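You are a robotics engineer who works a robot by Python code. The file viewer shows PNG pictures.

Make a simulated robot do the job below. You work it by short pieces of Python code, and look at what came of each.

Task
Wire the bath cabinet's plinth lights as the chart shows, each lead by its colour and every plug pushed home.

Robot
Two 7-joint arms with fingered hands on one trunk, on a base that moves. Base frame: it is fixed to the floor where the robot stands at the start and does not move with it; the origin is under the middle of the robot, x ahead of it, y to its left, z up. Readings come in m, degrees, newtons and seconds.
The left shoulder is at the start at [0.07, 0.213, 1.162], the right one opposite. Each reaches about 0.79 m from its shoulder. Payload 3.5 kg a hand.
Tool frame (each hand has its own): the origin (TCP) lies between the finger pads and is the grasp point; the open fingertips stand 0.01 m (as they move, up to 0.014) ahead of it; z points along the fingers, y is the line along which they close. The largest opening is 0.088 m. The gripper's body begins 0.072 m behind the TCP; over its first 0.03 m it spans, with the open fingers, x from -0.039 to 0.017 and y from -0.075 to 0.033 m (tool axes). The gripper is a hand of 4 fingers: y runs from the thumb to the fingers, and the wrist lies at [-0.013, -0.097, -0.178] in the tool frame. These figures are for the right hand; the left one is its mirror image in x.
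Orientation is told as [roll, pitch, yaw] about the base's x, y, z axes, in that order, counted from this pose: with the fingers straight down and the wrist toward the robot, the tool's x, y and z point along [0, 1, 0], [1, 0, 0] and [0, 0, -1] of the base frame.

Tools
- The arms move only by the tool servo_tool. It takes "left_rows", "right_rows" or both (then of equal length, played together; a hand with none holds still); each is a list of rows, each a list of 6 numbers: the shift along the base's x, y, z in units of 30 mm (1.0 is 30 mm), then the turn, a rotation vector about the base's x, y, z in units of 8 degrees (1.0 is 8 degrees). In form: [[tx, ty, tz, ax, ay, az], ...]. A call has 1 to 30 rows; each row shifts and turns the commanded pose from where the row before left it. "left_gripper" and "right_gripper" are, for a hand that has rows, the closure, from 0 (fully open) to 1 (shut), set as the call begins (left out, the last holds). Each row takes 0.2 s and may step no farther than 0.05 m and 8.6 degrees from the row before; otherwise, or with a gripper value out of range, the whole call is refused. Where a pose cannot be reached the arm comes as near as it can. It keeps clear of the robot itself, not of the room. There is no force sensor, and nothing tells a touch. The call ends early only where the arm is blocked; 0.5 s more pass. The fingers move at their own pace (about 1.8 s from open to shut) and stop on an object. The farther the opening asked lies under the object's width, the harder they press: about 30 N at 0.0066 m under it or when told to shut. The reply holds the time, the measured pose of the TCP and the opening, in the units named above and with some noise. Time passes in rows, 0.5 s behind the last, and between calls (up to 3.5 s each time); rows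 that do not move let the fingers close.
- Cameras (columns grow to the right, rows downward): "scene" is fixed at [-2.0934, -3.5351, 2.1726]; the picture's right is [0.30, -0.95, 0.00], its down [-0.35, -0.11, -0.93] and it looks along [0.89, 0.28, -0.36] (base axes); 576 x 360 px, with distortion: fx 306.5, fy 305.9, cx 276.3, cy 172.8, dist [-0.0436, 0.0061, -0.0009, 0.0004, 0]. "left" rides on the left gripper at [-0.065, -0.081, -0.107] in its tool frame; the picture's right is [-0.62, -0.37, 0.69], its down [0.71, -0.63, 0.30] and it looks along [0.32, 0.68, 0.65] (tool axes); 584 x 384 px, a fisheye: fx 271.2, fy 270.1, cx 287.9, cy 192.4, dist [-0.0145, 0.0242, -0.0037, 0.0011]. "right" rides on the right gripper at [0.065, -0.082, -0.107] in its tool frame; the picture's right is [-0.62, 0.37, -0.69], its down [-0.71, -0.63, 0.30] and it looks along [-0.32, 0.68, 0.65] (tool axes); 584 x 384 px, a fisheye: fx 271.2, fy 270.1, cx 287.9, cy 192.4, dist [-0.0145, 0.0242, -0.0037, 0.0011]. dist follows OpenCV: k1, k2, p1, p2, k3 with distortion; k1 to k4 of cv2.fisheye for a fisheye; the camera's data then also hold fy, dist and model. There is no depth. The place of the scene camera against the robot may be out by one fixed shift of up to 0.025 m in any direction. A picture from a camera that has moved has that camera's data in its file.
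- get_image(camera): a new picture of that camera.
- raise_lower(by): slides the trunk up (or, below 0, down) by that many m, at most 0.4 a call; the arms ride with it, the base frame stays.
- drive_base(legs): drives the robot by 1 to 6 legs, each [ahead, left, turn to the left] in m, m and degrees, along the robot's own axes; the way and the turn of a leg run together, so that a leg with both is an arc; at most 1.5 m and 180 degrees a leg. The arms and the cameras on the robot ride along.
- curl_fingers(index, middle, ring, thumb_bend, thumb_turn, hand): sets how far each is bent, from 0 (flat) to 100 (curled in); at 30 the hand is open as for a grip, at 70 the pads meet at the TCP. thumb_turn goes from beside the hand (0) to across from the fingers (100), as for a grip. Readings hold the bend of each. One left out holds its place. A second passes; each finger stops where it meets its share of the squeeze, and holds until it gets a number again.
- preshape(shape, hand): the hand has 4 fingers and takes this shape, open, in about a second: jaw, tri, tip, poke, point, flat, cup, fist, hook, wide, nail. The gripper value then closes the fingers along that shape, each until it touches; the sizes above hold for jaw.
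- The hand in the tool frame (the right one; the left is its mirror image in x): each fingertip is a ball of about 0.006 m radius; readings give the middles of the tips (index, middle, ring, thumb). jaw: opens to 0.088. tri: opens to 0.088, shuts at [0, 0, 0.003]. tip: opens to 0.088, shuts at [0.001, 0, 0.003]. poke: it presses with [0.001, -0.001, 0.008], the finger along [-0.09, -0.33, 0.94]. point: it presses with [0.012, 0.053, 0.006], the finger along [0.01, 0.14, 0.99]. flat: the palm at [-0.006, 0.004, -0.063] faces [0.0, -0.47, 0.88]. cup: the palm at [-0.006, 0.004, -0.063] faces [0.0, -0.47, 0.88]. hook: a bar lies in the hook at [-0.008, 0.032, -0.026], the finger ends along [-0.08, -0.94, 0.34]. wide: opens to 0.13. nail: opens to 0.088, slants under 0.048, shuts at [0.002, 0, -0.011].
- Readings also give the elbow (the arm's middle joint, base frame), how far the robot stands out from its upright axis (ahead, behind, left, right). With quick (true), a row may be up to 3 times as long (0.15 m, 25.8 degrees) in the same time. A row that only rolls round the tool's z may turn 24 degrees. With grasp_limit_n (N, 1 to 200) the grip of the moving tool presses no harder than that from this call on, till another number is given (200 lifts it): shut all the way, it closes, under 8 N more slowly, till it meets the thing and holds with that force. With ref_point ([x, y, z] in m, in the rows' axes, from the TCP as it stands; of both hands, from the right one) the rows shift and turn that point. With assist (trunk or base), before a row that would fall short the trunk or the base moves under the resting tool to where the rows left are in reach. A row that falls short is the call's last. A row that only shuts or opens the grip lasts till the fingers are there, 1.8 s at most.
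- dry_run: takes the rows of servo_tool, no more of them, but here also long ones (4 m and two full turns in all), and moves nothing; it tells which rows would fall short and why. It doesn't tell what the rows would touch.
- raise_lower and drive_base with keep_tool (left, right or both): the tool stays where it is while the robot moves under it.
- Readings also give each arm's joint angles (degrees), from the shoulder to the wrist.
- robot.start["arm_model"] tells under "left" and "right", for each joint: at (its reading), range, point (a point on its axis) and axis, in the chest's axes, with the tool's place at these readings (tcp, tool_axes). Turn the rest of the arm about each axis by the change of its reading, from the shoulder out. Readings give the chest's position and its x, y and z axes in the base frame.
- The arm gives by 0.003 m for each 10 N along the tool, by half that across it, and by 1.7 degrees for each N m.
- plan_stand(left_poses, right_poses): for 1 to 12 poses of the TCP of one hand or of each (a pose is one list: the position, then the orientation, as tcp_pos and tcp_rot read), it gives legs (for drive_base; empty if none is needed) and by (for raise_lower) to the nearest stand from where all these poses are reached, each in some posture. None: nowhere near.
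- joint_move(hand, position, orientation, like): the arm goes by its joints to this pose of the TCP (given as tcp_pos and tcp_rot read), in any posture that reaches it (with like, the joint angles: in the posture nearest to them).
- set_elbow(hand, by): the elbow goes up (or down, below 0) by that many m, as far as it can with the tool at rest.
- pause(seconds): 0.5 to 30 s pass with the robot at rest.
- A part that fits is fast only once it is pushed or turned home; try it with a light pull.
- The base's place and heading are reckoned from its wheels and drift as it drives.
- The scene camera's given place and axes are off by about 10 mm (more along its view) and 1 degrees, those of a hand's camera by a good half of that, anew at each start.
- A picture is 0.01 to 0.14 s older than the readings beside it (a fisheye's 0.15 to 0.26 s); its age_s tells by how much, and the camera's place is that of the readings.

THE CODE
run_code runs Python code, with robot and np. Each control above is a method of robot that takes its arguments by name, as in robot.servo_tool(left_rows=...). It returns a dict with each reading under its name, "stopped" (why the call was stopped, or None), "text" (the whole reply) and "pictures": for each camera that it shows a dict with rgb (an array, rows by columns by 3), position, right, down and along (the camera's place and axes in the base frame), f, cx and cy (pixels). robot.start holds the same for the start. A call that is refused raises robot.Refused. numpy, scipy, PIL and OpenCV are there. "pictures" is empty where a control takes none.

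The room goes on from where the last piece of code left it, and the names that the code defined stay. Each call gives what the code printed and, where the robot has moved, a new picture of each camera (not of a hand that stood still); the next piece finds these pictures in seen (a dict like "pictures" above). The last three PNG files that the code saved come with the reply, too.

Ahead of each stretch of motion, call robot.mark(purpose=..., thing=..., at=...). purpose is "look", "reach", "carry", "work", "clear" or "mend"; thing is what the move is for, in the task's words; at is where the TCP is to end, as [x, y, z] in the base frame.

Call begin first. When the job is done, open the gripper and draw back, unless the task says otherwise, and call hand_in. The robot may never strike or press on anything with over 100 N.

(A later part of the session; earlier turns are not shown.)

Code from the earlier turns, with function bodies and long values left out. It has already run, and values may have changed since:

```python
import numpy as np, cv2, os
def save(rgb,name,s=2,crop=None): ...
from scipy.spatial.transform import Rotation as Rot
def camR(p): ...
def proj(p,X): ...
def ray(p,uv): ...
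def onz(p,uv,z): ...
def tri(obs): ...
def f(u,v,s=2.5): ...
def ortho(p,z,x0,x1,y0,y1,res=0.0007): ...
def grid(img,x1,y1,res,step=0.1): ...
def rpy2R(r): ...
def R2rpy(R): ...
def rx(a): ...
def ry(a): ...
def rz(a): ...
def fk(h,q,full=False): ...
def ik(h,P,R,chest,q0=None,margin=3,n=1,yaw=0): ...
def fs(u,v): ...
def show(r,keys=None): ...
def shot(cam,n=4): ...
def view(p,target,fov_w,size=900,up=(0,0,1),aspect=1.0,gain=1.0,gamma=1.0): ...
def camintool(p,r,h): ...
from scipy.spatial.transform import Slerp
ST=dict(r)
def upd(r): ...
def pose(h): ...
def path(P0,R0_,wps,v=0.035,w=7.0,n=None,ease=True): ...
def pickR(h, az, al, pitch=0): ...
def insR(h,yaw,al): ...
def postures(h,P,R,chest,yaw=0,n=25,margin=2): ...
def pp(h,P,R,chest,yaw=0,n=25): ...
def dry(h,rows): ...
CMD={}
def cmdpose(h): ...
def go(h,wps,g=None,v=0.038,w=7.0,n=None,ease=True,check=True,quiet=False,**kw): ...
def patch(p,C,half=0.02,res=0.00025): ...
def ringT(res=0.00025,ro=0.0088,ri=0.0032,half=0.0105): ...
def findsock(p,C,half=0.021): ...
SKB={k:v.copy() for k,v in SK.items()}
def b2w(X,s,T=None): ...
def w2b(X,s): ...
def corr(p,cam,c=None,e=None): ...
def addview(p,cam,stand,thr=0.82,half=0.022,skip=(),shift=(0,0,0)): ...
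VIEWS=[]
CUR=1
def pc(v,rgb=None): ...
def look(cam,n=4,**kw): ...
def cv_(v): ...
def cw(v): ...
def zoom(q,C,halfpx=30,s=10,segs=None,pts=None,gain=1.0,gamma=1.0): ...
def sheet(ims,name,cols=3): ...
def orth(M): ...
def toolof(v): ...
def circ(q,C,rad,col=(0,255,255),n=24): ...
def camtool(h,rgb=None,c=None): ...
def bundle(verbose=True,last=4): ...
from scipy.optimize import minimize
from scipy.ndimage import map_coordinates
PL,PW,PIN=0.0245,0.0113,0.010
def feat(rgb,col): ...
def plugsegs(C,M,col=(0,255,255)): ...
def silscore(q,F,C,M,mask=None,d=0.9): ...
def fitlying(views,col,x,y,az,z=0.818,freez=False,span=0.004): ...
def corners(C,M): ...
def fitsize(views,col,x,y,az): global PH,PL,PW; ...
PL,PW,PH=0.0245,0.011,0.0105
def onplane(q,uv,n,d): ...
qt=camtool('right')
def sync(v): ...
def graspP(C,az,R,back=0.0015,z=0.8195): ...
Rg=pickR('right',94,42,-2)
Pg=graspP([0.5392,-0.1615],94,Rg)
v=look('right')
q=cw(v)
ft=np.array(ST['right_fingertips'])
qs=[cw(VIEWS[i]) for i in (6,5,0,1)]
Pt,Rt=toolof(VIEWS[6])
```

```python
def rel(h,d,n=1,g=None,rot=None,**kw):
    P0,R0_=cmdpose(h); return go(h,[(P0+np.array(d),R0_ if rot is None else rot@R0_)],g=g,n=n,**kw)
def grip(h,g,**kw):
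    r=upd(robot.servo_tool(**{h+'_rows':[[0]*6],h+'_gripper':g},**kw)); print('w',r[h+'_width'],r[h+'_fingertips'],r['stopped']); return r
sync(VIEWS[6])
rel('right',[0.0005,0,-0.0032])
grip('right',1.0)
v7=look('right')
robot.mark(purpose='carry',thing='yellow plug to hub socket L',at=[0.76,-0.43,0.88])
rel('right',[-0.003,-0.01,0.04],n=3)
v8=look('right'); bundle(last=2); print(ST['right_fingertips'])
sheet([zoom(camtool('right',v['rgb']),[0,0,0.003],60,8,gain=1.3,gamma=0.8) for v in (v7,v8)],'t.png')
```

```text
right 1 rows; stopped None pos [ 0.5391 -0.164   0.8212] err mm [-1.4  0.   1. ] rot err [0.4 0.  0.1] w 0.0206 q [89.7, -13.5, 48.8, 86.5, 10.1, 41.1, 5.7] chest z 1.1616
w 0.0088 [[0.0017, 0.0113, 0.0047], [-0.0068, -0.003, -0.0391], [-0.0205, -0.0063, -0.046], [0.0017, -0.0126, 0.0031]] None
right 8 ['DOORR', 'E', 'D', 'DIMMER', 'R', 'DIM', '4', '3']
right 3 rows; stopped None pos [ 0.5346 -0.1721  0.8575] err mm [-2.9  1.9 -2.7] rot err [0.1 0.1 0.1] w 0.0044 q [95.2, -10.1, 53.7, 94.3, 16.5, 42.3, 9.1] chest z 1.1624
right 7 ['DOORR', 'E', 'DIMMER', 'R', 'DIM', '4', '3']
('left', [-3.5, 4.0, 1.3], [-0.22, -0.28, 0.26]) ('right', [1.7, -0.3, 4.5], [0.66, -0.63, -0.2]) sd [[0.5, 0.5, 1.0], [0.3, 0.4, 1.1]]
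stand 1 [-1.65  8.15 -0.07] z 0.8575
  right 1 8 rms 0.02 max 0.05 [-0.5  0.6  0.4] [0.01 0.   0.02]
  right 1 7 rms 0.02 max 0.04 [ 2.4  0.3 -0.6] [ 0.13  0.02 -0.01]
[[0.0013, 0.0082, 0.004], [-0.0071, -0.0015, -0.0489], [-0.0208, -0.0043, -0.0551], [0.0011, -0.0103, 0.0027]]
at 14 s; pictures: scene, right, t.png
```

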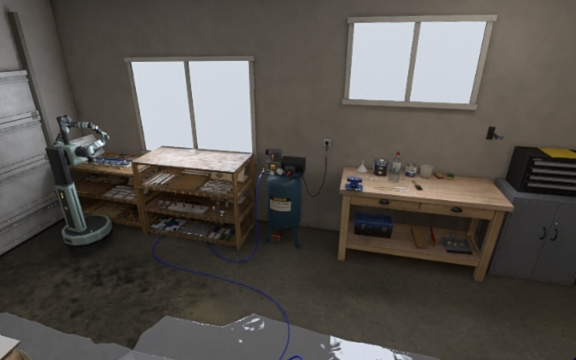

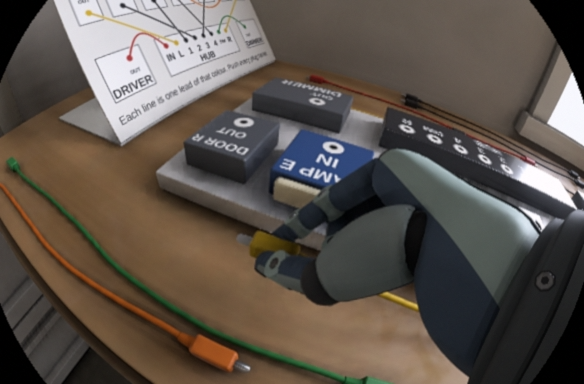

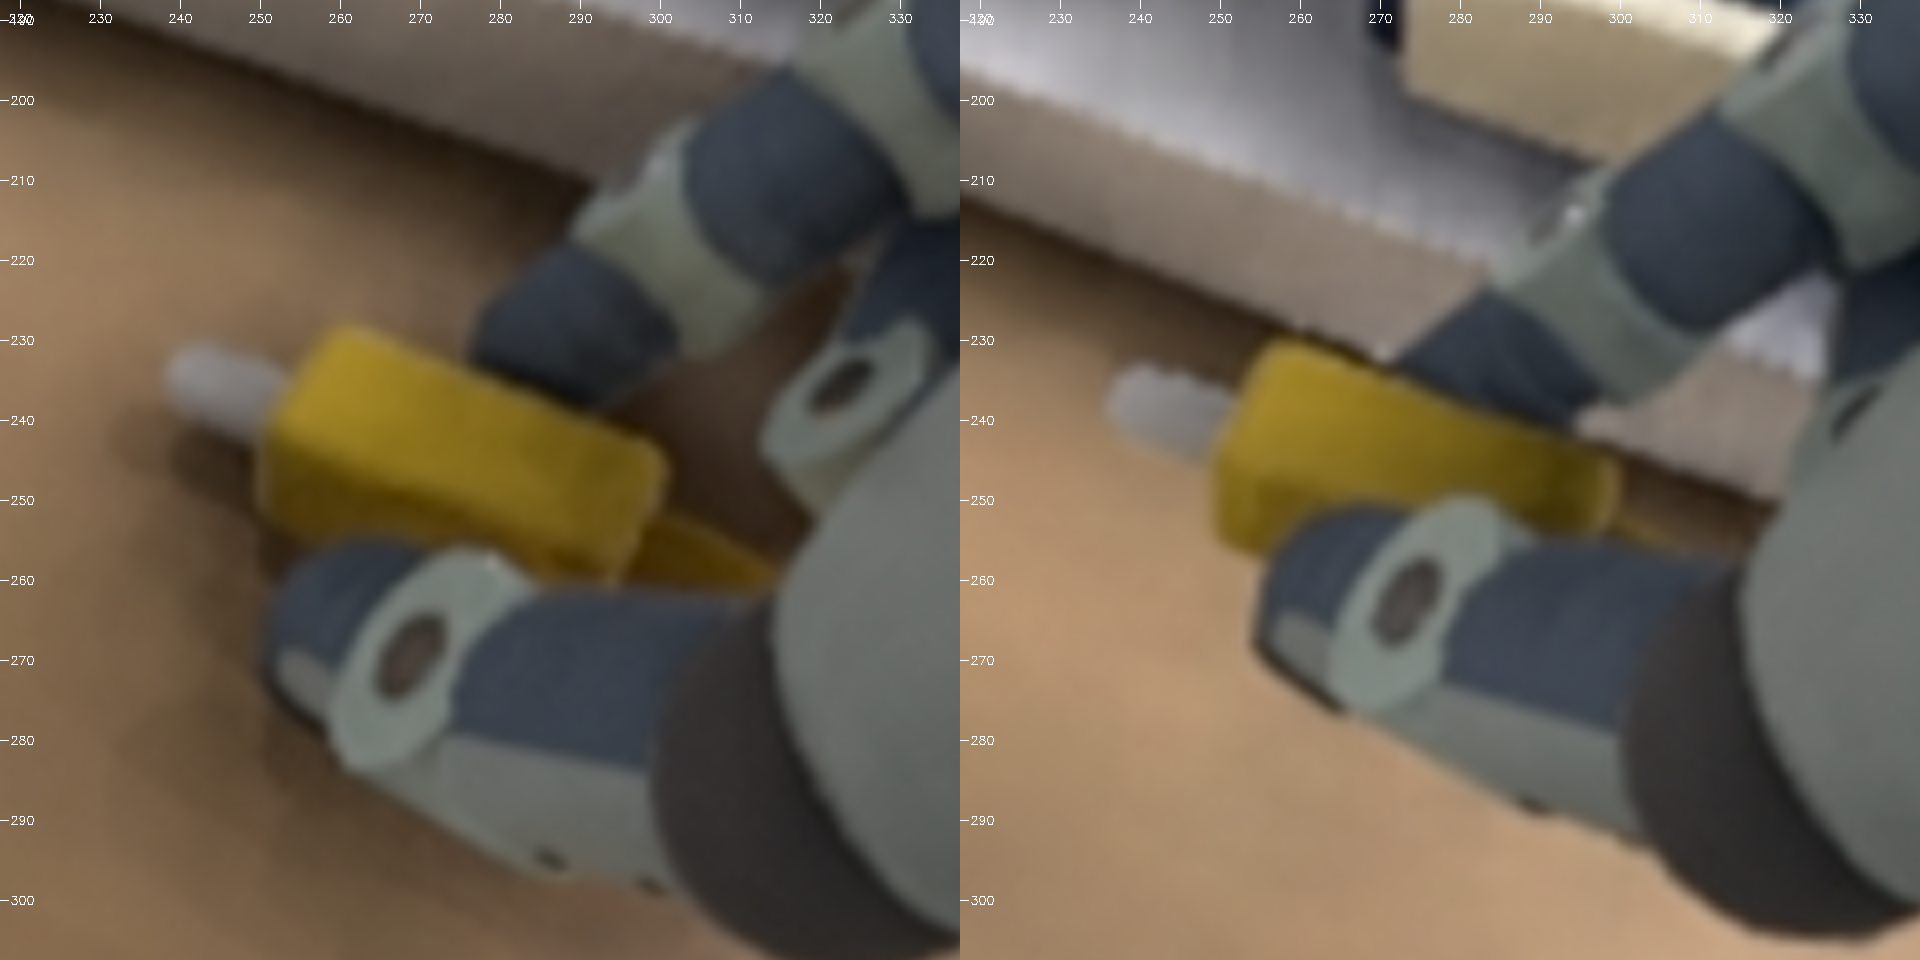

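```python
VIEWS.remove(v7) if False else None
for v in (v7,v8): v['obs']={}
v9=look('right',6); bundle(last=1); print(v9['p']['position']-v8['p']['position'],v9['p']['age_s'])
qt=camtool('right',v9['rgb'])
def handM(h,al,tx=0,tz=0):
    s=1 if h=='right' else -1
    a=np.array([s*np.cos(np.radians(al)),0,np.sin(np.radians(al))]); sd=np.array([0,1.,0]); M=np.array([a,sd,np.cross(a,sd)]).T
    return M@rz(tz)@rx(tx)
def edgemap(rgb):
    a=np.sqrt(np.asarray(rgb,np.float32)/255); a=cv2.GaussianBlur(a,(0,0),0.6)
    return [cv2.Sobel(a,cv2.CV_32F,1,0,ksize=3)/8,cv2.Sobel(a,cv2.CV_32F,0,1,ksize=3)/8]
M=handM('right',42); C=np.array([0.0012,-0.001,0.0035])+M[:,0]*0.001
sheet([zoom(qt,C,45,10,gain=1.5,gamma=0.8),zoom(qt,C,45,10,segs=plugsegs(C,M),gain=1.5,gamma=0.8)],'t.png')
```

```text
right 7 ['DOORR', 'E', 'DIMMER', 'R', 'DIM', '4', '3']
('left', [-3.5, 4.0, 1.2], [-0.23, -0.28, 0.26]) ('right', [1.8, -0.2, 4.5], [0.67, -0.64, -0.2]) sd [[0.5, 0.5, 1.0], [0.3, 0.4, 1.1]]
stand 1 [-1.84  8.28 -0.07] z 0.8576
  right 1 7 rms 0.02 max 0.04 [ 2.1  0.4 -0.4] [0.13 0.02 0.  ]
[0. 0. 0.] 0.207
at 14 s; pictures: t.png
```

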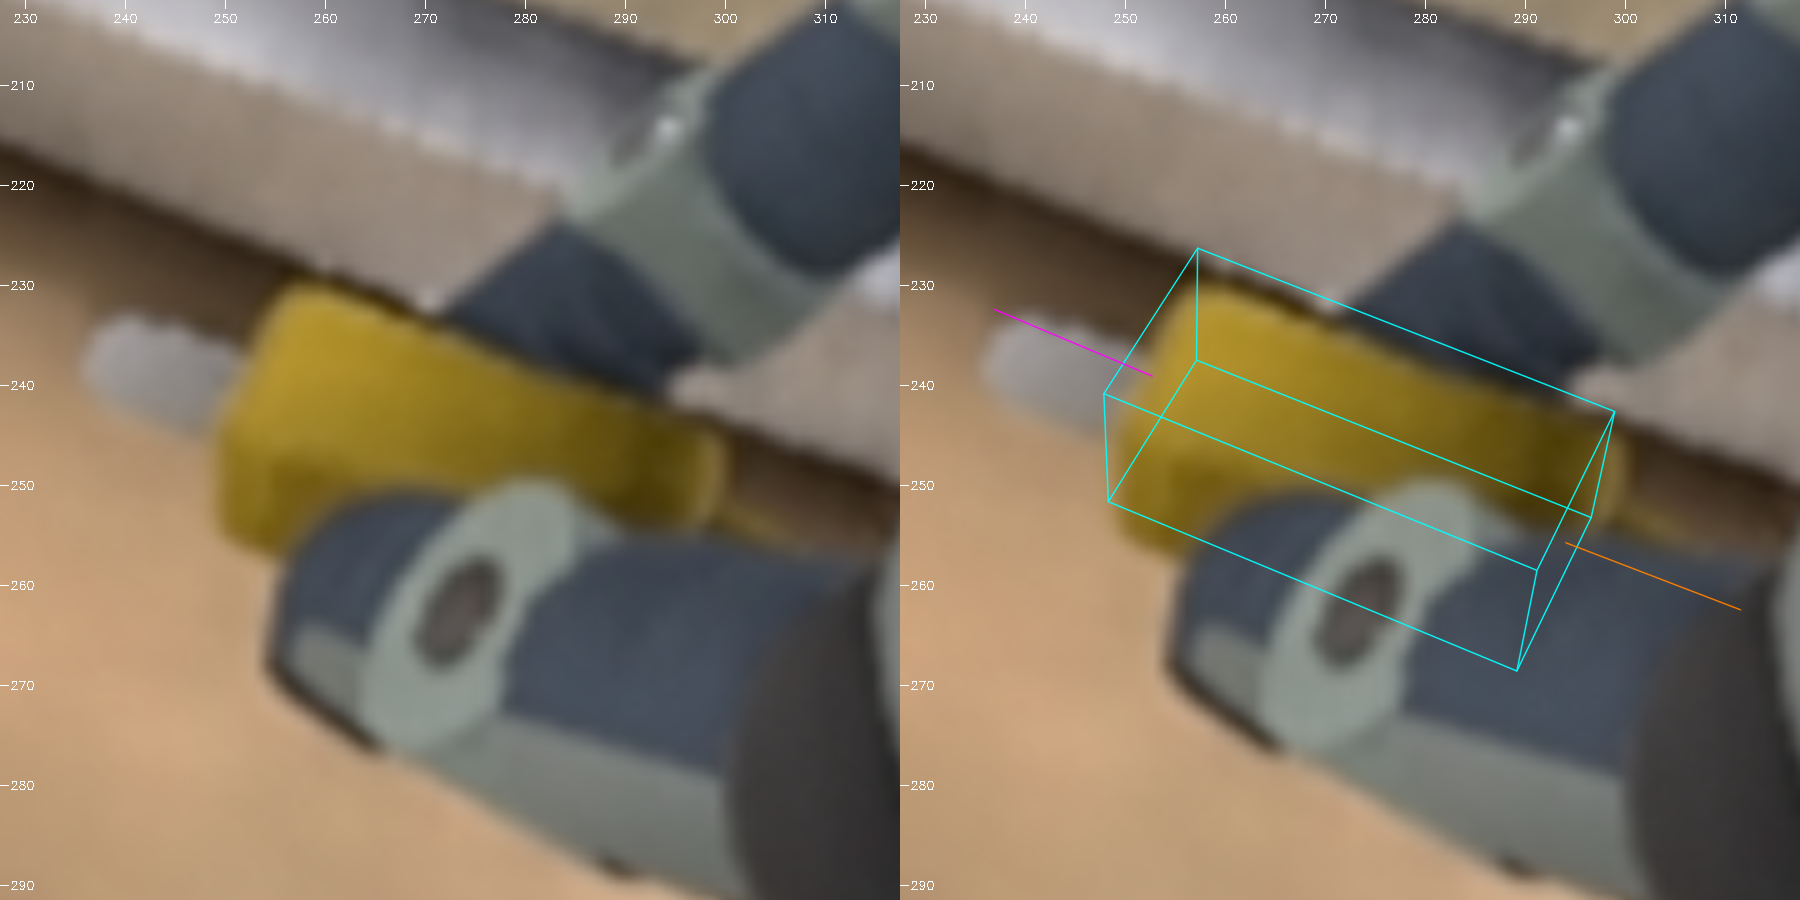

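```python
PINR=0.0024
def plugedges(q,C,M,rr=0.0009):
    # sample points (px), normals and weights of the visible outline of a plug
    o=q['position']; out=[]; hs=np.array([PL,PW,PH])/2; loc=M.T@(o-C); vis=lambda ax,s:(s*loc[ax]>hs[ax])
    for ax in range(3):
        b,c=[k for k in range(3) if k!=ax]
        for sb in(1,-1):
            for sc in(1,-1):
                nv=int(vis(b,sb))+int(vis(c,sc))
                if nv==0: continue
                n=10 if ax==0 else 4; t=np.linspace(-0.75,0.75,n)*hs[ax]; X=np.zeros((n,3)); X[:,ax]=t; X[:,b]=sb*(hs[b]-rr*0.3); X[:,c]=sc*(hs[c]-rr*0.3)
                out.append((C+X@M.T,M[:,ax],(1.0 if nv==1 else 0.4)))
    a=M[:,0]; d=C+a*(PL/2+PIN/2)-o; d/=np.linalg.norm(d); s=np.cross(a,d); s/=np.linalg.norm(s); u=np.cross(d,s)
    u=u*np.sign(u@a)
    t=np.linspace(0.003,PIN-PINR,4)
    for sg in(1,-1): out.append((C+a*(PL/2+t[:,None])+sg*s*PINR,a,1.0))
    for ang in(-50,-17,17,50):
        cs,sn=np.cos(np.radians(ang)),np.sin(np.radians(ang)); out.append(((C+a*(PL/2+PIN-PINR)+PINR*(u*cs+s*sn))[None],s*cs-u*sn,1.0))
    X=np.vstack([e[0] for e in out]); T=np.vstack([np.tile(e[1],(len(e[0]),1)) for e in out]); W=np.concatenate([np.full(len(e[0]),e[2]) for e in out])
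    uv=proj(q,X); tv=proj(q,X+T*0.001)-uv; tv/=np.linalg.norm(tv,axis=1)[:,None]
    return uv,np.stack([tv[:,1],-tv[:,0]],1),W
def emap(rgb,sig):
    a=np.sqrt(np.clip(np.asarray(rgb,np.float32),0,255)/255); a=cv2.GaussianBlur(a,(0,0),sig)
    return cv2.Sobel(a,cv2.CV_32F,1,0,ksize=3)/8,cv2.Sobel(a,cv2.CV_32F,0,1,ksize=3)/8
def edgescore(q,G,C,M,mask=None):
    uv,n,W=plugedges(q,C,M); m=uv.astype(np.float32)[None]
    smp=lambda I: np.stack([map_coordinates(I[...,k],[uv[:,1],uv[:,0]],order=1,mode='nearest') for k in range(3)],1)
    g=np.linalg.norm(smp(G[0])*n[:,:1]+smp(G[1])*n[:,1:],axis=1); g=g/(g+0.05)
    if mask is not None: mm=map_coordinates(mask,[uv[:,1],uv[:,0]],order=1,mode='nearest'); g=g*(1-mm)+0.25*mm
    return float((g*W).sum()/50)
THUMB={}
mk=np.zeros((384,584),np.float32); cv2.fillPoly(mk,[np.array([(252,272),(252.5,260),(256,253),(262,249),(270,248),(280,247.5),(286,250),(290,254),(312,255),(312,300),(262,300)],np.int32)],1); THUMB['right']=cv2.GaussianBlur(mk,(0,0),0.7)
def inhand(v,al0,C0,others=(),sd=(0.002,0.0008,0.0012,4,2.0,4),show_=True,K=150):
    # pose of the held plug in the tool frame; priors: along, across (closing), height, alpha, tz, tx
    h=v['cam']; qt=camtool(h,v['rgb']); M0=handM(h,al0); sd=np.array(sd)
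    cams=[(qt,THUMB.get(h))]
    if others:
        Pt,Rt=toolof(v)
        for w_ in others:
            q=cw(w_); q['position']=Rt.T@(q['position']-Pt)
            for k in('right','down','along'): q[k]=Rt.T@q[k]
            cams.append((q,None))
    def mk(x):
        y=x*sd; return C0+M0@y[:3],handM(h,al0+y[3],y[5],y[4])
    best=np.zeros(6)
    for sig in(1.6,0.7):
        Gs=[emap(q['rgb'],sig if i==0 else 0.6) for i,(q,m) in enumerate(cams)]
        cost=lambda x: -K*sum(edgescore(q,G,*mk(x),m) for (q,m),G in zip(cams,Gs))+0.5*x@x
        if sig>1: best=min((np.array([i,0,j,0,0,0.]) for i in np.arange(-2,2.1,.4) for j in np.arange(-3,3.1,.5)),key=cost)
        for it in range(2): best=minimize(cost,best,method='Nelder-Mead',options=dict(initial_simplex=np.vstack([best,best+0.6*np.eye(6)]),xatol=0.02,fatol=1e-3,maxfev=700)).x
    C,M=mk(best); print('in hand: d(mm)',np.round(best[:3]*sd[:3]*1000,1),'alpha,tz,tx',np.round(best[3:]*sd[3:]+[al0,0,0],1),'tip',C+M[:,0]*(PL/2+PIN))
    if show_:
        ims=[]
        for q,m in cams:
            hp=int(np.clip(0.026/np.linalg.norm(q['position']-C)*271,14,45)); s=700//(2*hp)
            im=zoom(q,C,hp,s,gain=1.4,gamma=0.8); uv0=proj(q,C); u0,v0=int(round(uv0[0]-hp)),int(round(uv0[1]-hp))
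            for p_ in plugedges(q,C,M)[0]: cv2.circle(im,tuple(int(c*16) for c in (p_-[u0,v0]+.5)*s-.5),32,(0,255,255),-1,cv2.LINE_AA,4)
            ims.append(im)
        sheet(ims,'fit.png')
    return C,M
Pt,Rt=toolof(v7); Cg=Rt.T@(np.array([0.540,-0.1612,0.8177])-Pt); print('from the table pose',Cg,Rt.T@(rz(94)@[1,0,0]))
ft=np.array(ST['right_fingertips']); mid=(ft[0]+ft[3])/2; print(mid)
Cg[1]=mid[1]
Ch,Mh=inhand(v9,42,Cg)
```

```text
from the table pose [ 0.0007 -0.0008  0.0052] [ 0.7359 -0.0047  0.6771]
[ 0.0012 -0.001   0.0034]
in hand: d(mm) [0.2 0.1 0.3] alpha,tz,tx [43.1 -1.8 -0.6] tip [ 0.0169 -0.0017  0.0207]
at 14 s; pictures: fit.png
```

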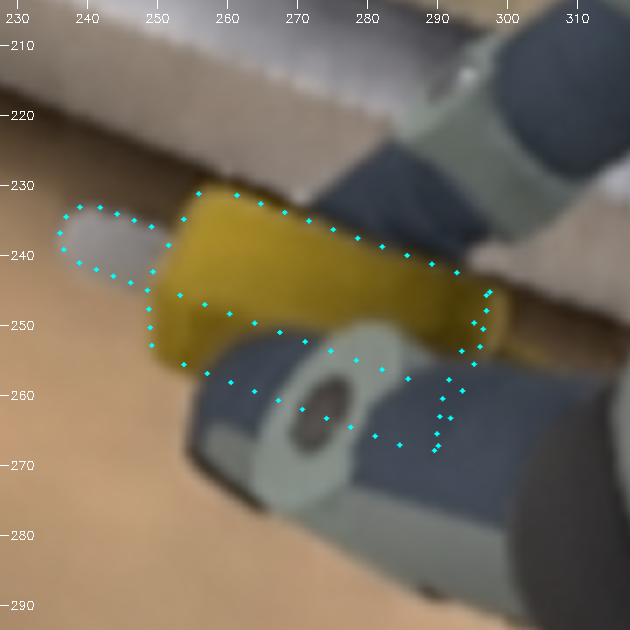

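```python
PL=0.0255
def align(a,b):
    a=a/np.linalg.norm(a); b=np.array(b,float)/np.linalg.norm(b); c=np.cross(a,b); s=np.linalg.norm(c)
    return np.eye(3) if s<1e-9 else Rot.from_rotvec(c/s*np.arctan2(s,a@b)).as_matrix()
def inspose(h,sock,yaw,Ch,Mh,above):
    # tool pose with the pin upright, its tip 'above' over the socket's mouth
    al=np.degrees(np.arctan2(Mh[2,0],abs(Mh[0,0]))); R=insR(h,yaw,al); R=align(R@Mh[:,0],[0,0,-1])@R
    tip=Ch+Mh[:,0]*(PL/2+PIN); S=b2w(SKB[sock],CUR)
    return S+[0,0,above]-R@tip,R
Ch=Ch-Mh[:,0]*0.0005
sync(v9); P0,R0_=CMD['right']
def mixR(A,B,t): return Slerp([0,1],Rot.from_matrix([A,B]))(t).as_matrix()
for yaw in (10,20,30,40,50):
    Ph,Rh=inspose('right','L',yaw,Ch,Mh,0.012); Pe,_=inspose('right','L',yaw,Ch,Mh,-0.012)
    wps=[([0.57,-0.24,0.915],mixR(R0_,Rh,0.3)),([0.70,-0.38,0.925],mixR(R0_,Rh,0.85)),(Ph,Rh),(Pe,Rh)]
    rows=path(P0,R0_,wps); print(yaw,Ph,len(rows),dry('right',rows))
```

```text
10 [ 0.761  -0.4229  0.8961] 16 every row is in reach
20 [ 0.7603 -0.4229  0.8961] 16 every row is in reach
30 [ 0.7597 -0.4231  0.8961] 16 every row is in reach
40 [ 0.7591 -0.4233  0.8961] 16 every row is in reach
50 [ 0.7586 -0.4236  0.8961] 17 every row is in reach
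at 14 s; pictures: scene
```

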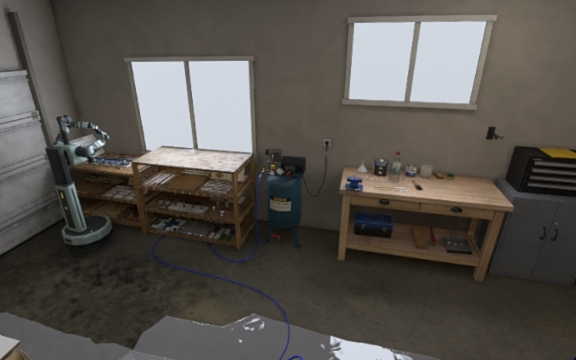

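```python
Ph,Rh=inspose('right','L',30,Ch,Mh,0.012)
r=go('right',[([0.57,-0.24,0.915],mixR(R0_,Rh,0.3)),([0.70,-0.38,0.925],mixR(R0_,Rh,0.85)),(Ph,Rh)])
v10=look('right',6); vl=look('left',6); bundle(last=2); print(ST['right_fingertips'])
Ch2,Mh2=inhand(v10,43,Ch)
def tiprel(v,Ch,Mh,sock):
    Pt,Rt=toolof(v); tip=Pt+Rt@(Ch+Mh[:,0]*(PL/2+PIN)); d=tip-b2w(SKB[sock],CUR)
    print('tip - socket (mm)',np.round(d*1000,1),'axis',np.round(Rt@Mh[:,0],3)); return d
tiprel(v10,Ch2,Mh2,'L')
save(vl['rgb'],'l.png',2.5)
```

```text
right 15 rows; stopped None pos [ 0.7589 -0.422   0.896 ] err mm [-0.8  1.1 -0.1] rot err [ 0.1  0.3 -0.1] w 0.0051 q [101.9, -16.8, 40.5, 59.3, 53.0, 23.0, -52.2] chest z 1.1606
right 5 ['CIN', 'B', '3', '2', '1']
left 10 ['DOORR', 'E', 'B', 'A', 'DOORL', 'DIMMER', 'DIM', '4', 'IN', 'DRIVER']
('left', [-3.5, 4.1, 1.4], [-0.2, -0.29, 0.23]) ('right', [1.7, -0.3, 4.3], [0.66, -0.65, -0.2]) sd [[0.5, 0.4, 0.8], [0.3, 0.3, 0.7]]
stand 1 [-1.98  8.38 -0.05] z 0.8578
  right 1 5 rms 0.02 max 0.04 [-0.2 -0.5 -0.3] [ 0.03  0.01 -0.04]
  left 1 10 rms 0.03 max 0.05 [0.5 0.  0. ] [-0.02 -0.06 -0.01]
[[0.0013, 0.0082, 0.004], [-0.0064, -0.0013, -0.0499], [-0.0205, -0.0025, -0.0558], [0.0036, -0.011, 0.0022]]
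in hand: d(mm) [0.5 0.6 0. ] alpha,tz,tx [39.1  2.5  0.6] tip [0.0184 0.0007 0.0199]
tip - socket (mm) [-0.3  2.4 10.3] axis [ 0.026  0.099 -0.995]
at 18 s; pictures: scene, right, fit.png, l.png
```

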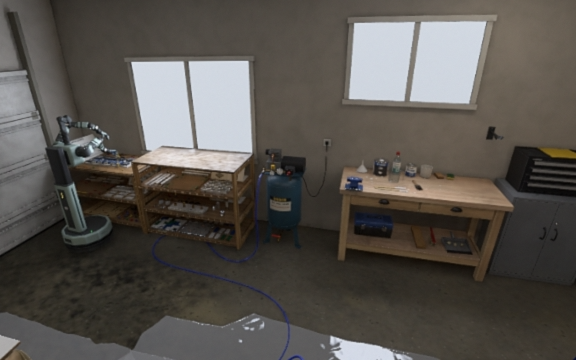

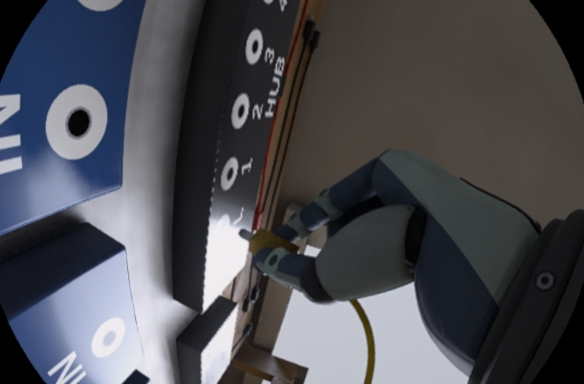

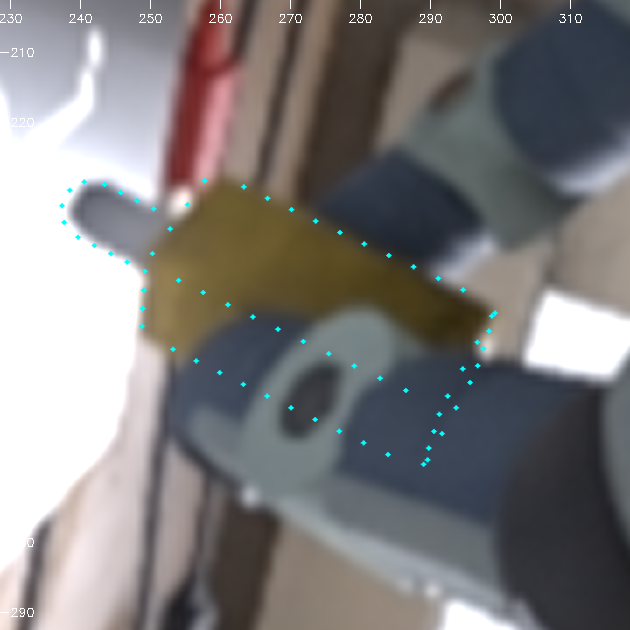

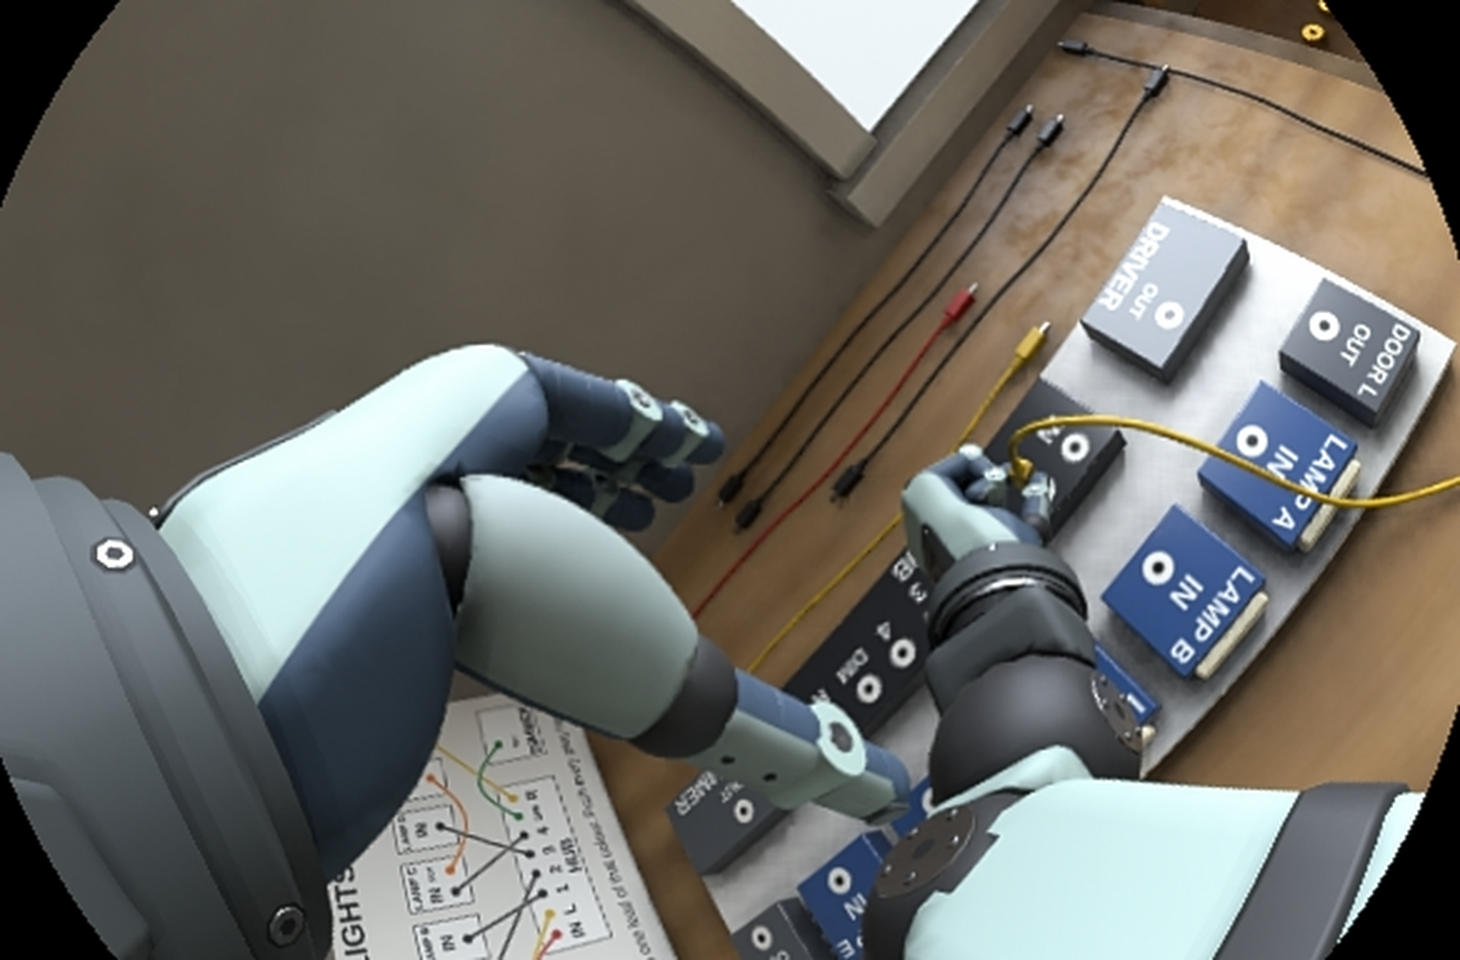

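```python
qt=camtool('right',v10['rgb']); Pt,Rt=toolof(v10); ql=cw(vl); ft=np.array(ST['right_fingertips'])
i1=zoom(qt,Ch2,40,10,gain=2.0,gamma=0.8)
i2=zoom(ql,Pt,20,20,gain=1.3,gamma=0.7,segs=plugsegs(Pt+Rt@Ch2,Rt@Mh2)+circ(ql,Pt+Rt@ft[0],0.006,(255,0,0))+circ(ql,Pt+Rt@ft[3],0.006,(255,0,0)))
i3=zoom(ql,Pt,20,20,gain=1.3,gamma=0.7)
i4=zoom(qt,Ch2,40,10,gain=2.0,gamma=0.8,segs=circ(qt,ft[0],0.006,(255,0,0))+circ(qt,ft[3],0.006,(255,0,0)))
sheet([i1,i4,i3,i2],'t.png',2)
```

```text
at 18 s; pictures: t.png
```

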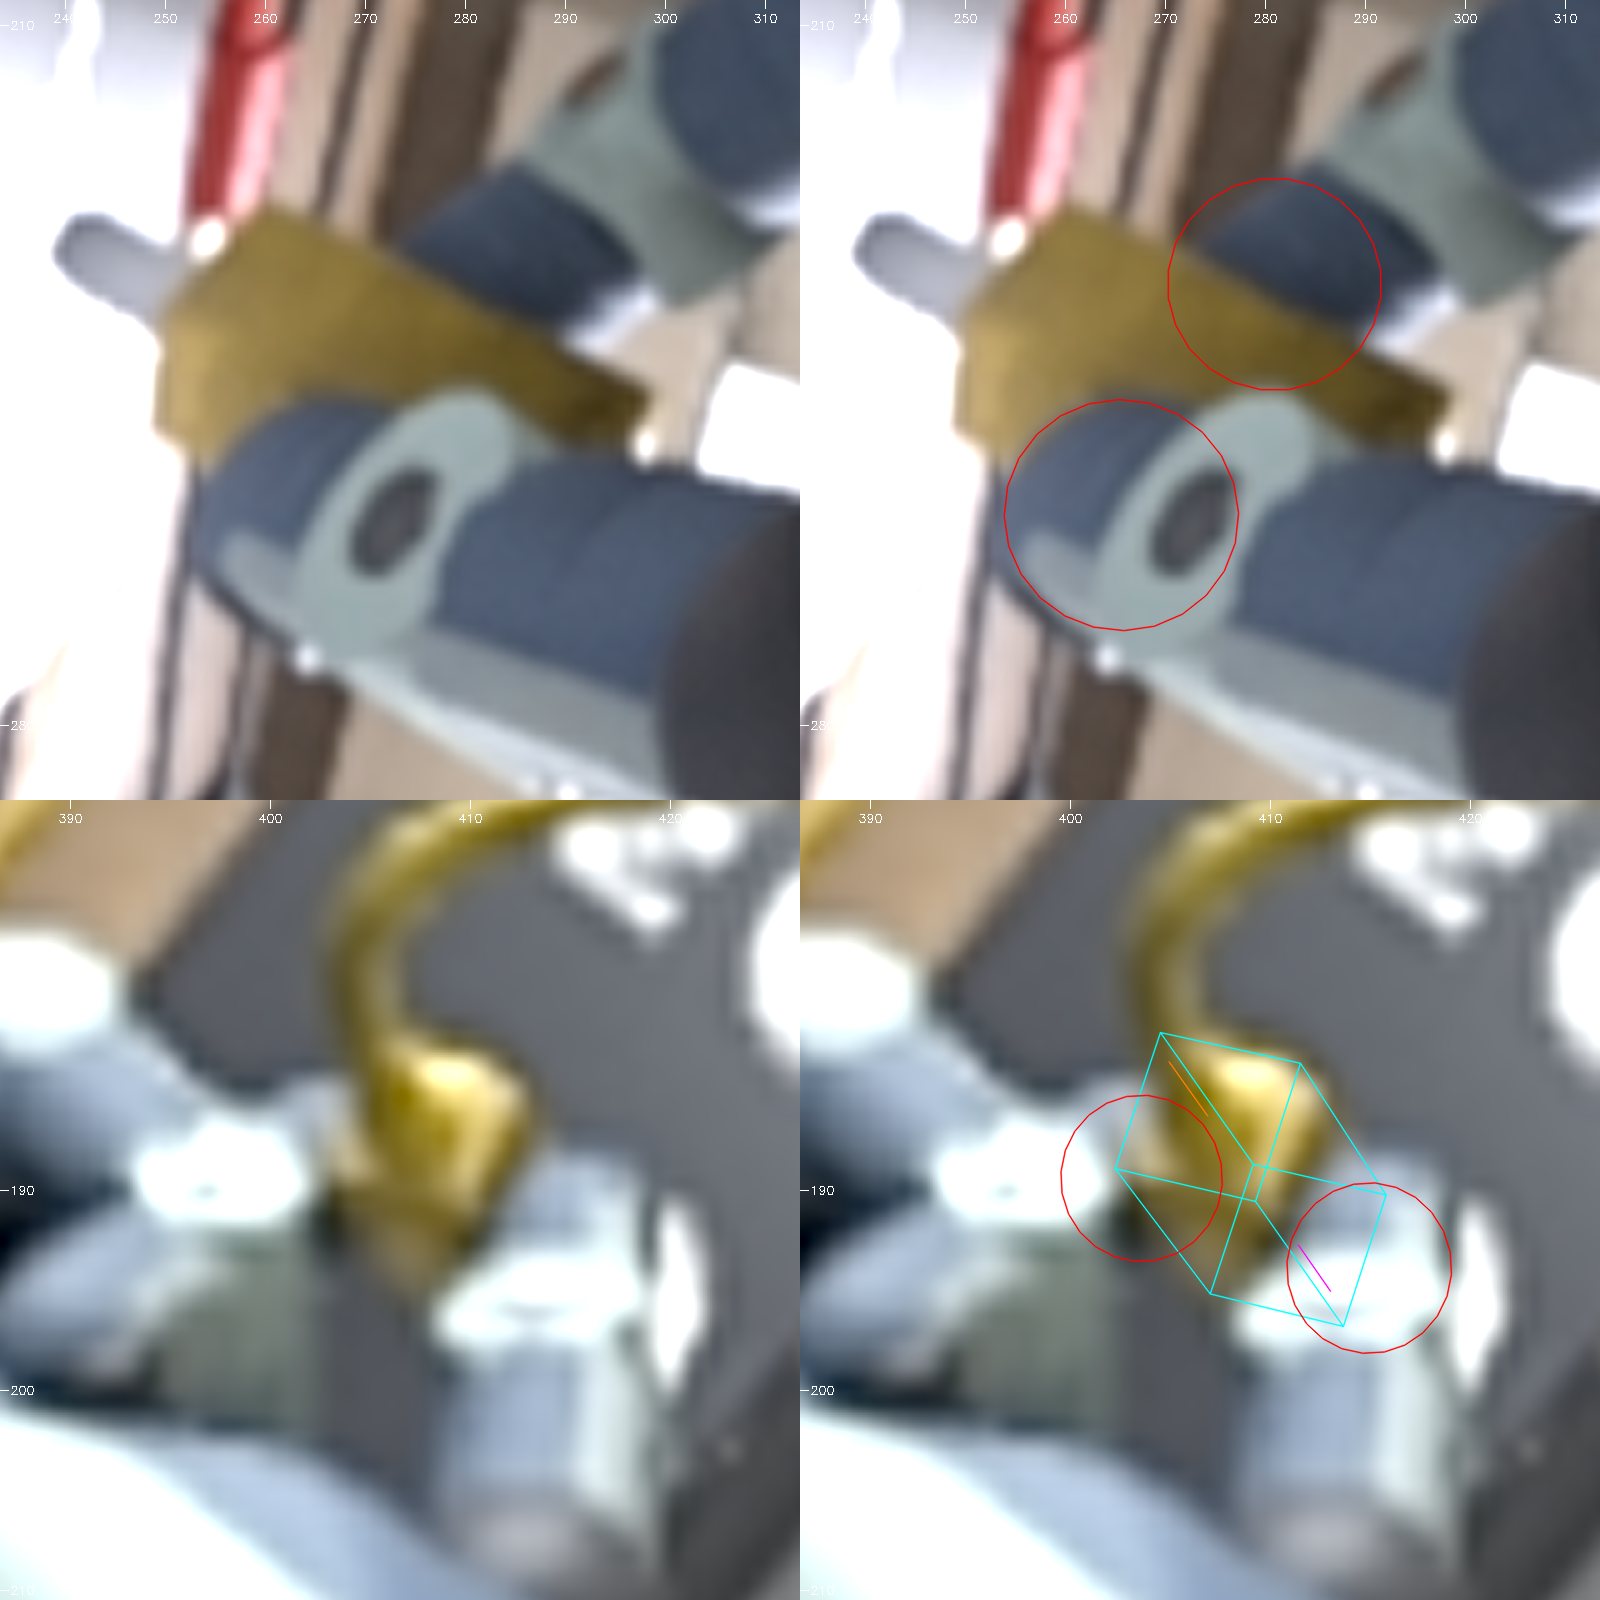

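```python
for oth in ((),(vl,)):
    Ch2,Mh2=inhand(v10,40,Ch+[0.0005,0,0],others=oth,sd=(0.002,0.0008,0.0012,8,4,12),K=300); tiprel(v10,Ch2,Mh2,'L')
```

```text
in hand: d(mm) [0.4 0.8 0.3] alpha,tz,tx [39.4  2.5 -6.9] tip [0.0185 0.0008 0.0201]
tip - socket (mm) [-0.1  2.4 10.1] axis [ 0.028  0.093 -0.995]
in hand: d(mm) [0.2 0.3 0.4] alpha,tz,tx [38.7  3.4 -2.1] tip [0.0185 0.0006 0.0198]
tip - socket (mm) [-0.4  2.5 10.3] axis [ 0.036  0.111 -0.993]
at 18 s; pictures: fit.png
```

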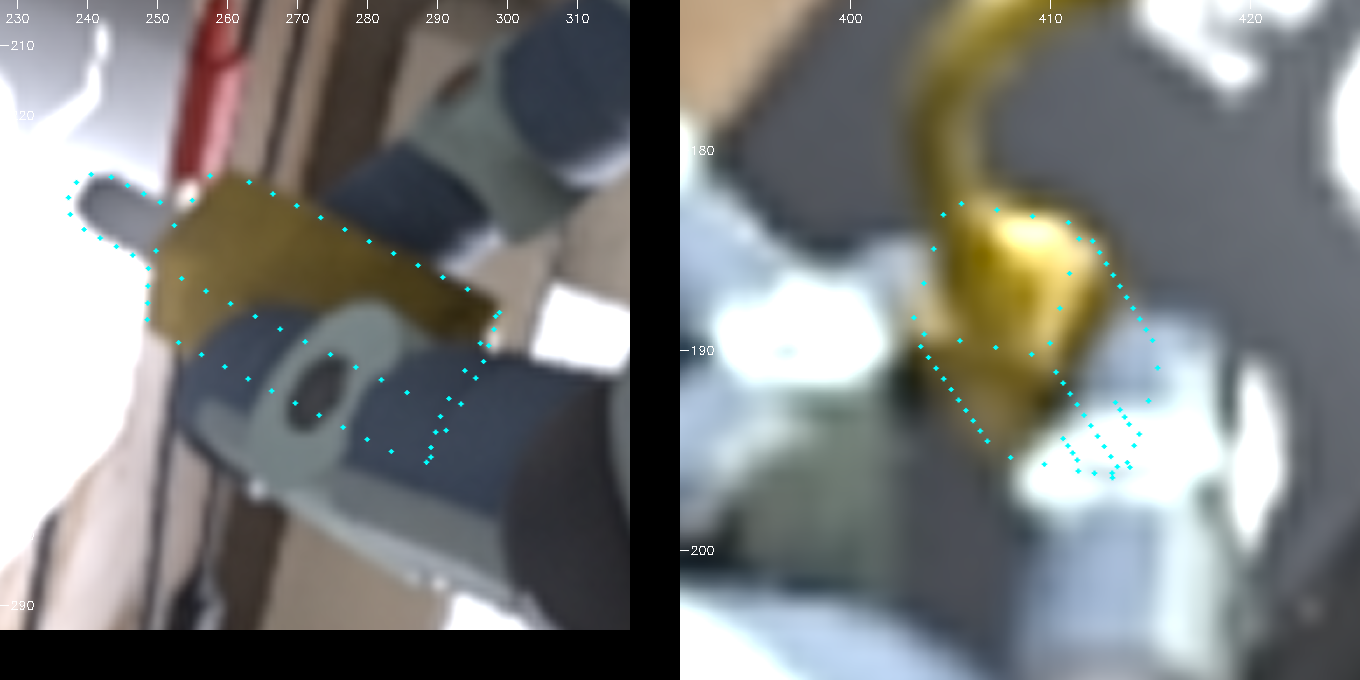

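```python
Ch,Mh=Ch2,Mh2
def fixpose(v,Ch,Mh,sock,above,frac=1.0):
    Pt,Rt=toolof(v); A=align(Rt@Mh[:,0],[0,0,-1]); R=Rot.from_rotvec(Rot.from_matrix(A).as_rotvec()*frac).as_matrix()@Rt
    return b2w(SKB[sock],CUR)+[0,0,above]-R@(Ch+Mh[:,0]*(PL/2+PIN)),R
sync(v10)
robot.mark(purpose='work',thing='yellow plug into hub socket L',at=list(map(float,fixpose(v10,Ch,Mh,'L',-0.010)[0])))
P1,R1_=fixpose(v10,Ch,Mh,'L',0.003); P2,_=fixpose(v10,Ch,Mh,'L',-0.004)
r=go('right',[(P1,R1_),(P2,R1_)],n=4)
v11=look('right',6); bundle(last=1); print(ST['right_fingertips'])
tiprel(v11,Ch,Mh,'L')
def insview(v,Ch,Mh,sock,name='t.png',gain=1.3):
    q=cw(v); Pt,Rt=toolof(v); S=b2w(SKB[sock],CUR); t=np.linspace(0,2*np.pi,25)
    sg=[]
    for rad in(0.0032,0.0093):
        pts_=[S+rad*np.array([np.cos(a),np.sin(a),0]) for a in t]; sg+=[(pts_[i],pts_[i+1],(255,0,0)) for i in range(24)]
    Cc=Pt+Rt@(Ch+Mh[:,0]*0.008)
    sheet([zoom(q,Cc,42,9,gain=gain,gamma=0.8),zoom(q,Cc,42,9,gain=gain,gamma=0.8,segs=sg+plugsegs(Pt+Rt@Ch,Rt@Mh))],name)
insview(v11,Ch,Mh,'L')
```

```text
right 4 rows; stopped None pos [ 0.7594 -0.4225  0.8817] err mm [ 0.1 -0.   1.1] rot err [ 0.  -0.1  0. ] w 0.0057 q [94.3, -18.9, 45.2, 47.2, 56.8, 25.2, -65.4] chest z 1.1611
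right 3 ['3', '2', '1']
('left', [-3.5, 4.1, 1.6], [-0.2, -0.3, 0.22]) ('right', [1.7, -0.2, 4.6], [0.67, -0.65, -0.2]) sd [[0.5, 0.4, 0.8], [0.3, 0.3, 0.7]]
stand 1 [-2.    8.58 -0.05] z 0.8574
  right 1 3 rms 0.02 max 0.03 [-0.4 -0.4  0.4] [ 0.02 -0.   -0.02]
[[0.0013, 0.0082, 0.004], [-0.0064, -0.0013, -0.0499], [-0.0205, -0.0025, -0.0558], [0.002, -0.0101, 0.0016]]
tip - socket (mm) [ 1.6 -0.1 -2.7] axis [ 0.004 -0.    -1.   ]
at 19 s; pictures: scene, right, t.png
```

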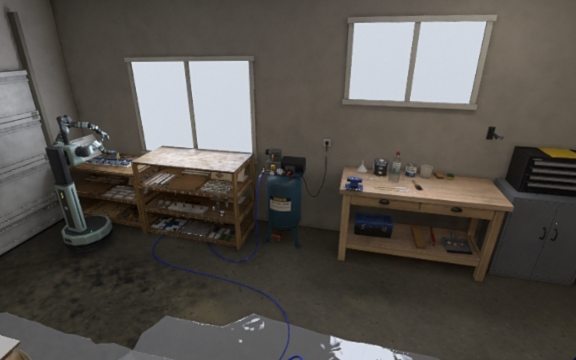

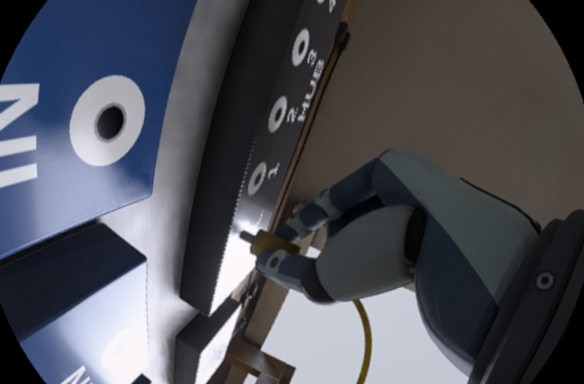

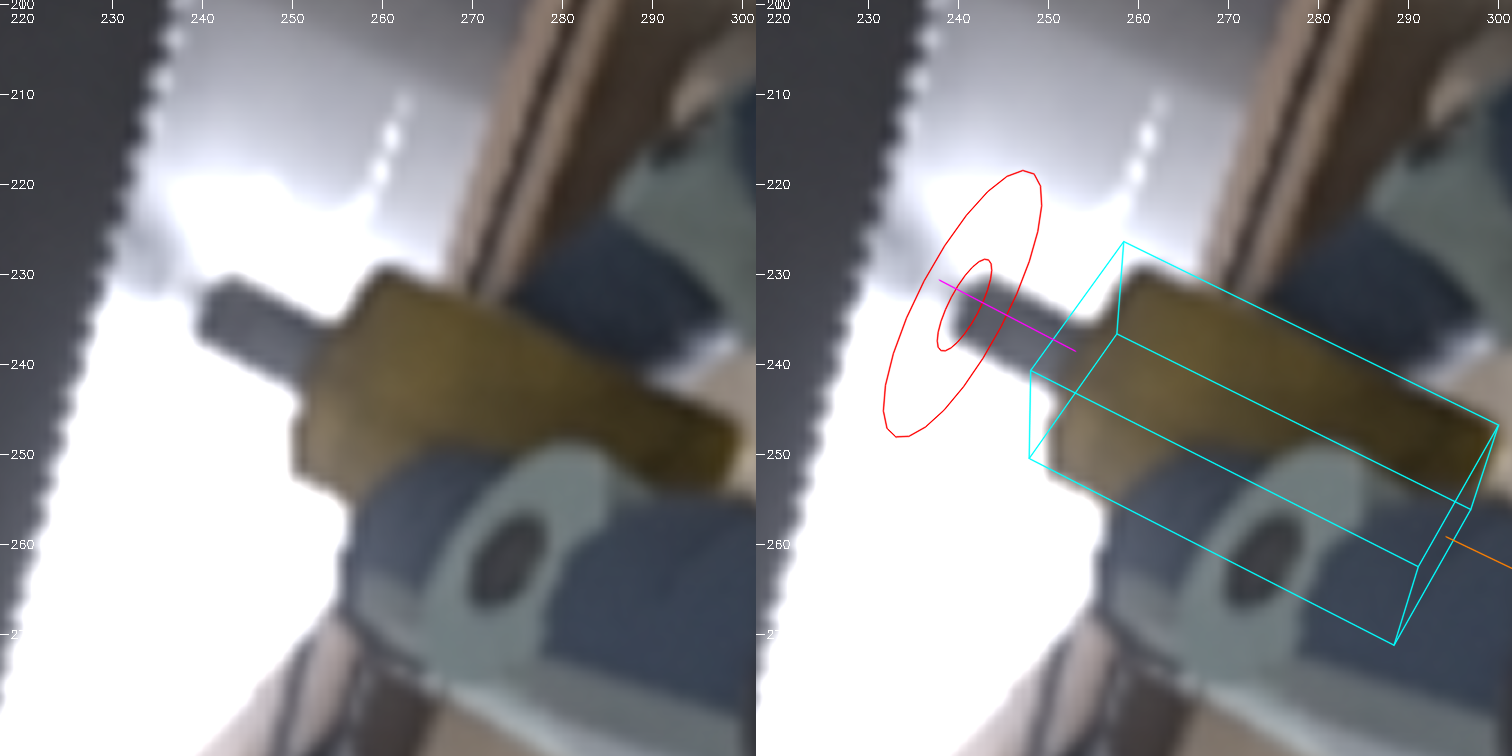

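```python
P0,R0_=CMD['right']
r=go('right',[(P0+[-0.0014,0,0],R0_),(P0+[-0.0014,0,-0.004],R0_)],n=3)
v12=look('right',6); bundle(last=1,verbose=False); print(ST['right_fingertips'])
tiprel(v12,Ch,Mh,'L'); insview(v12,Ch,Mh,'L')
```

```text
right 3 rows; stopped None pos [ 0.7599 -0.4231  0.8806] err mm [ 2.  -0.6  4. ] rot err [ 0.  -0.3 -0.2] w 0.0046 q [93.9, -19.0, 45.0, 47.0, 56.7, 25.5, -65.2] chest z 1.1611
right 3 ['3', '2', '1']
[[0.0011, 0.0085, 0.0044], [-0.0064, -0.0013, -0.0499], [-0.0205, -0.0025, -0.0558], [0.0011, -0.0088, 0.0021]]
tip - socket (mm) [ 0.5  0.5 -4.7] axis [ 0.007  0.    -1.   ]
at 20 s; pictures: scene, t.png
```

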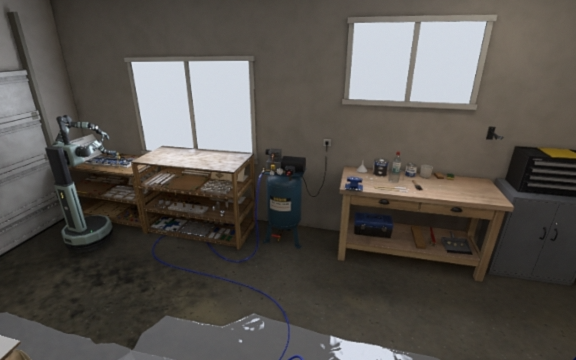

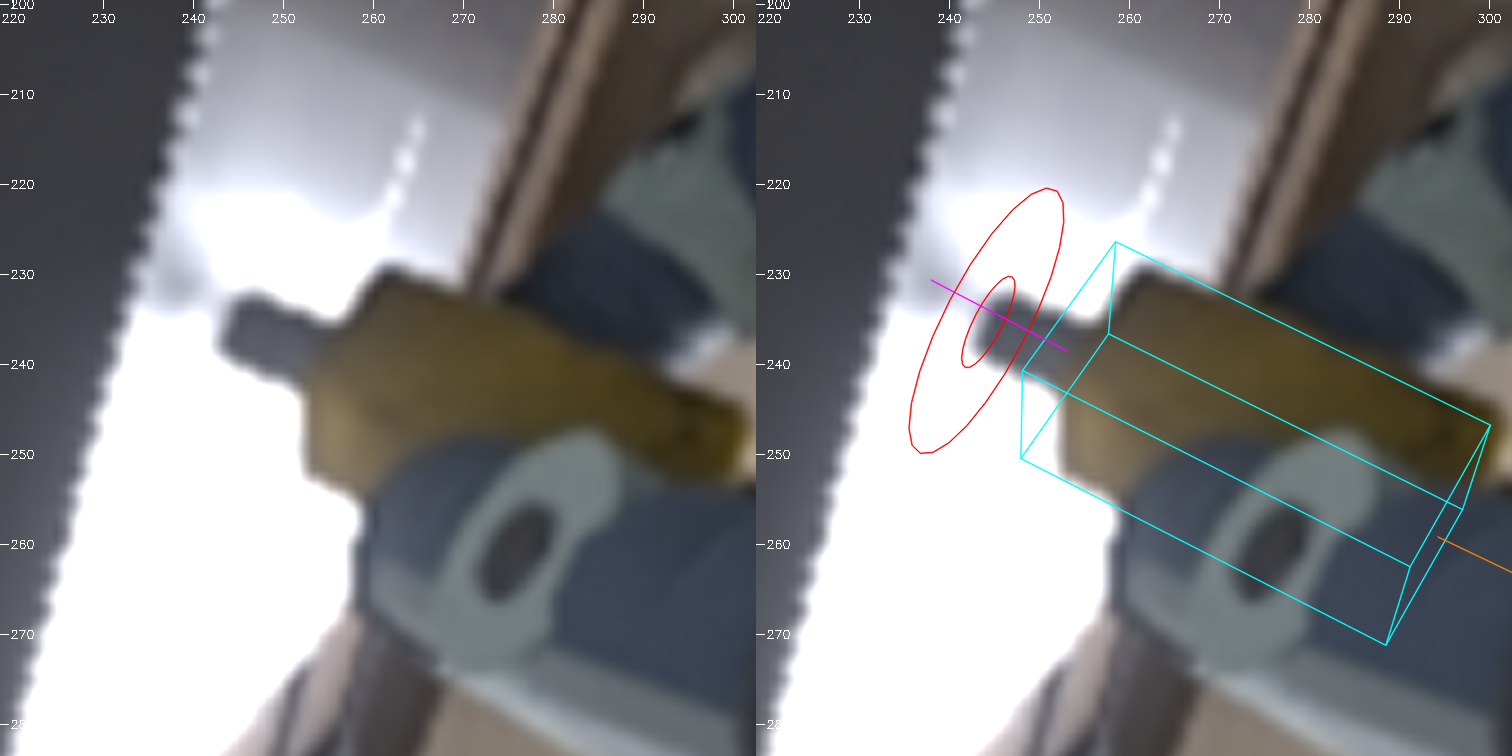

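```python
vl2=look('left',8); bundle(last=2)
ql=cw(vl2); S=b2w(SKB['L'],CUR); Pt,Rt=toolof(v12)
Mw=align(Rt@Mh[:,0],[0,0,-1])@Rt@Mh; Cw=S+[0,0,0.007+PL/2]
ft=np.array(ST['right_fingertips']); print('balls-socket',Pt+Rt@ft[0]-S,Pt+Rt@ft[3]-S)
q=cw(v12)
sheet([zoom(ql,Cw,18,20,gain=1.3,gamma=0.7),zoom(ql,Cw,18,20,gain=1.3,gamma=0.7,segs=plugsegs(Cw,Mw)),zoom(q,Cw,40,9,gain=1.6,gamma=0.8),zoom(q,Cw,40,9,gain=1.6,gamma=0.8,segs=plugsegs(Cw,Mw))],'t.png',2)
```

```text
left 10 ['DOORR', 'E', 'B', 'A', 'DOORL', 'DIMMER', 'DIM', '4', 'IN', 'DRIVER']
('left', [-3.4, 4.1, 1.7], [-0.18, -0.37, 0.2]) ('right', [1.6, -0.2, 4.5], [0.68, -0.65, -0.2]) sd [[0.5, 0.4, 0.7], [0.3, 0.3, 0.6]]
stand 1 [-2.16  8.59 -0.05] z 0.8574
  right 1 3 rms 0.03 max 0.04 [-0.8 -0.5 -0.2] [-0.05  0.01  0.  ]
  left 1 10 rms 0.07 max 0.19 [1.  0.1 0.1] [ 0.02 -0.12  0.04]
balls-socket [0.0078 0.0061 0.0181] [-0.008  -0.0009  0.0204]
at 20 s; pictures: t.png
```

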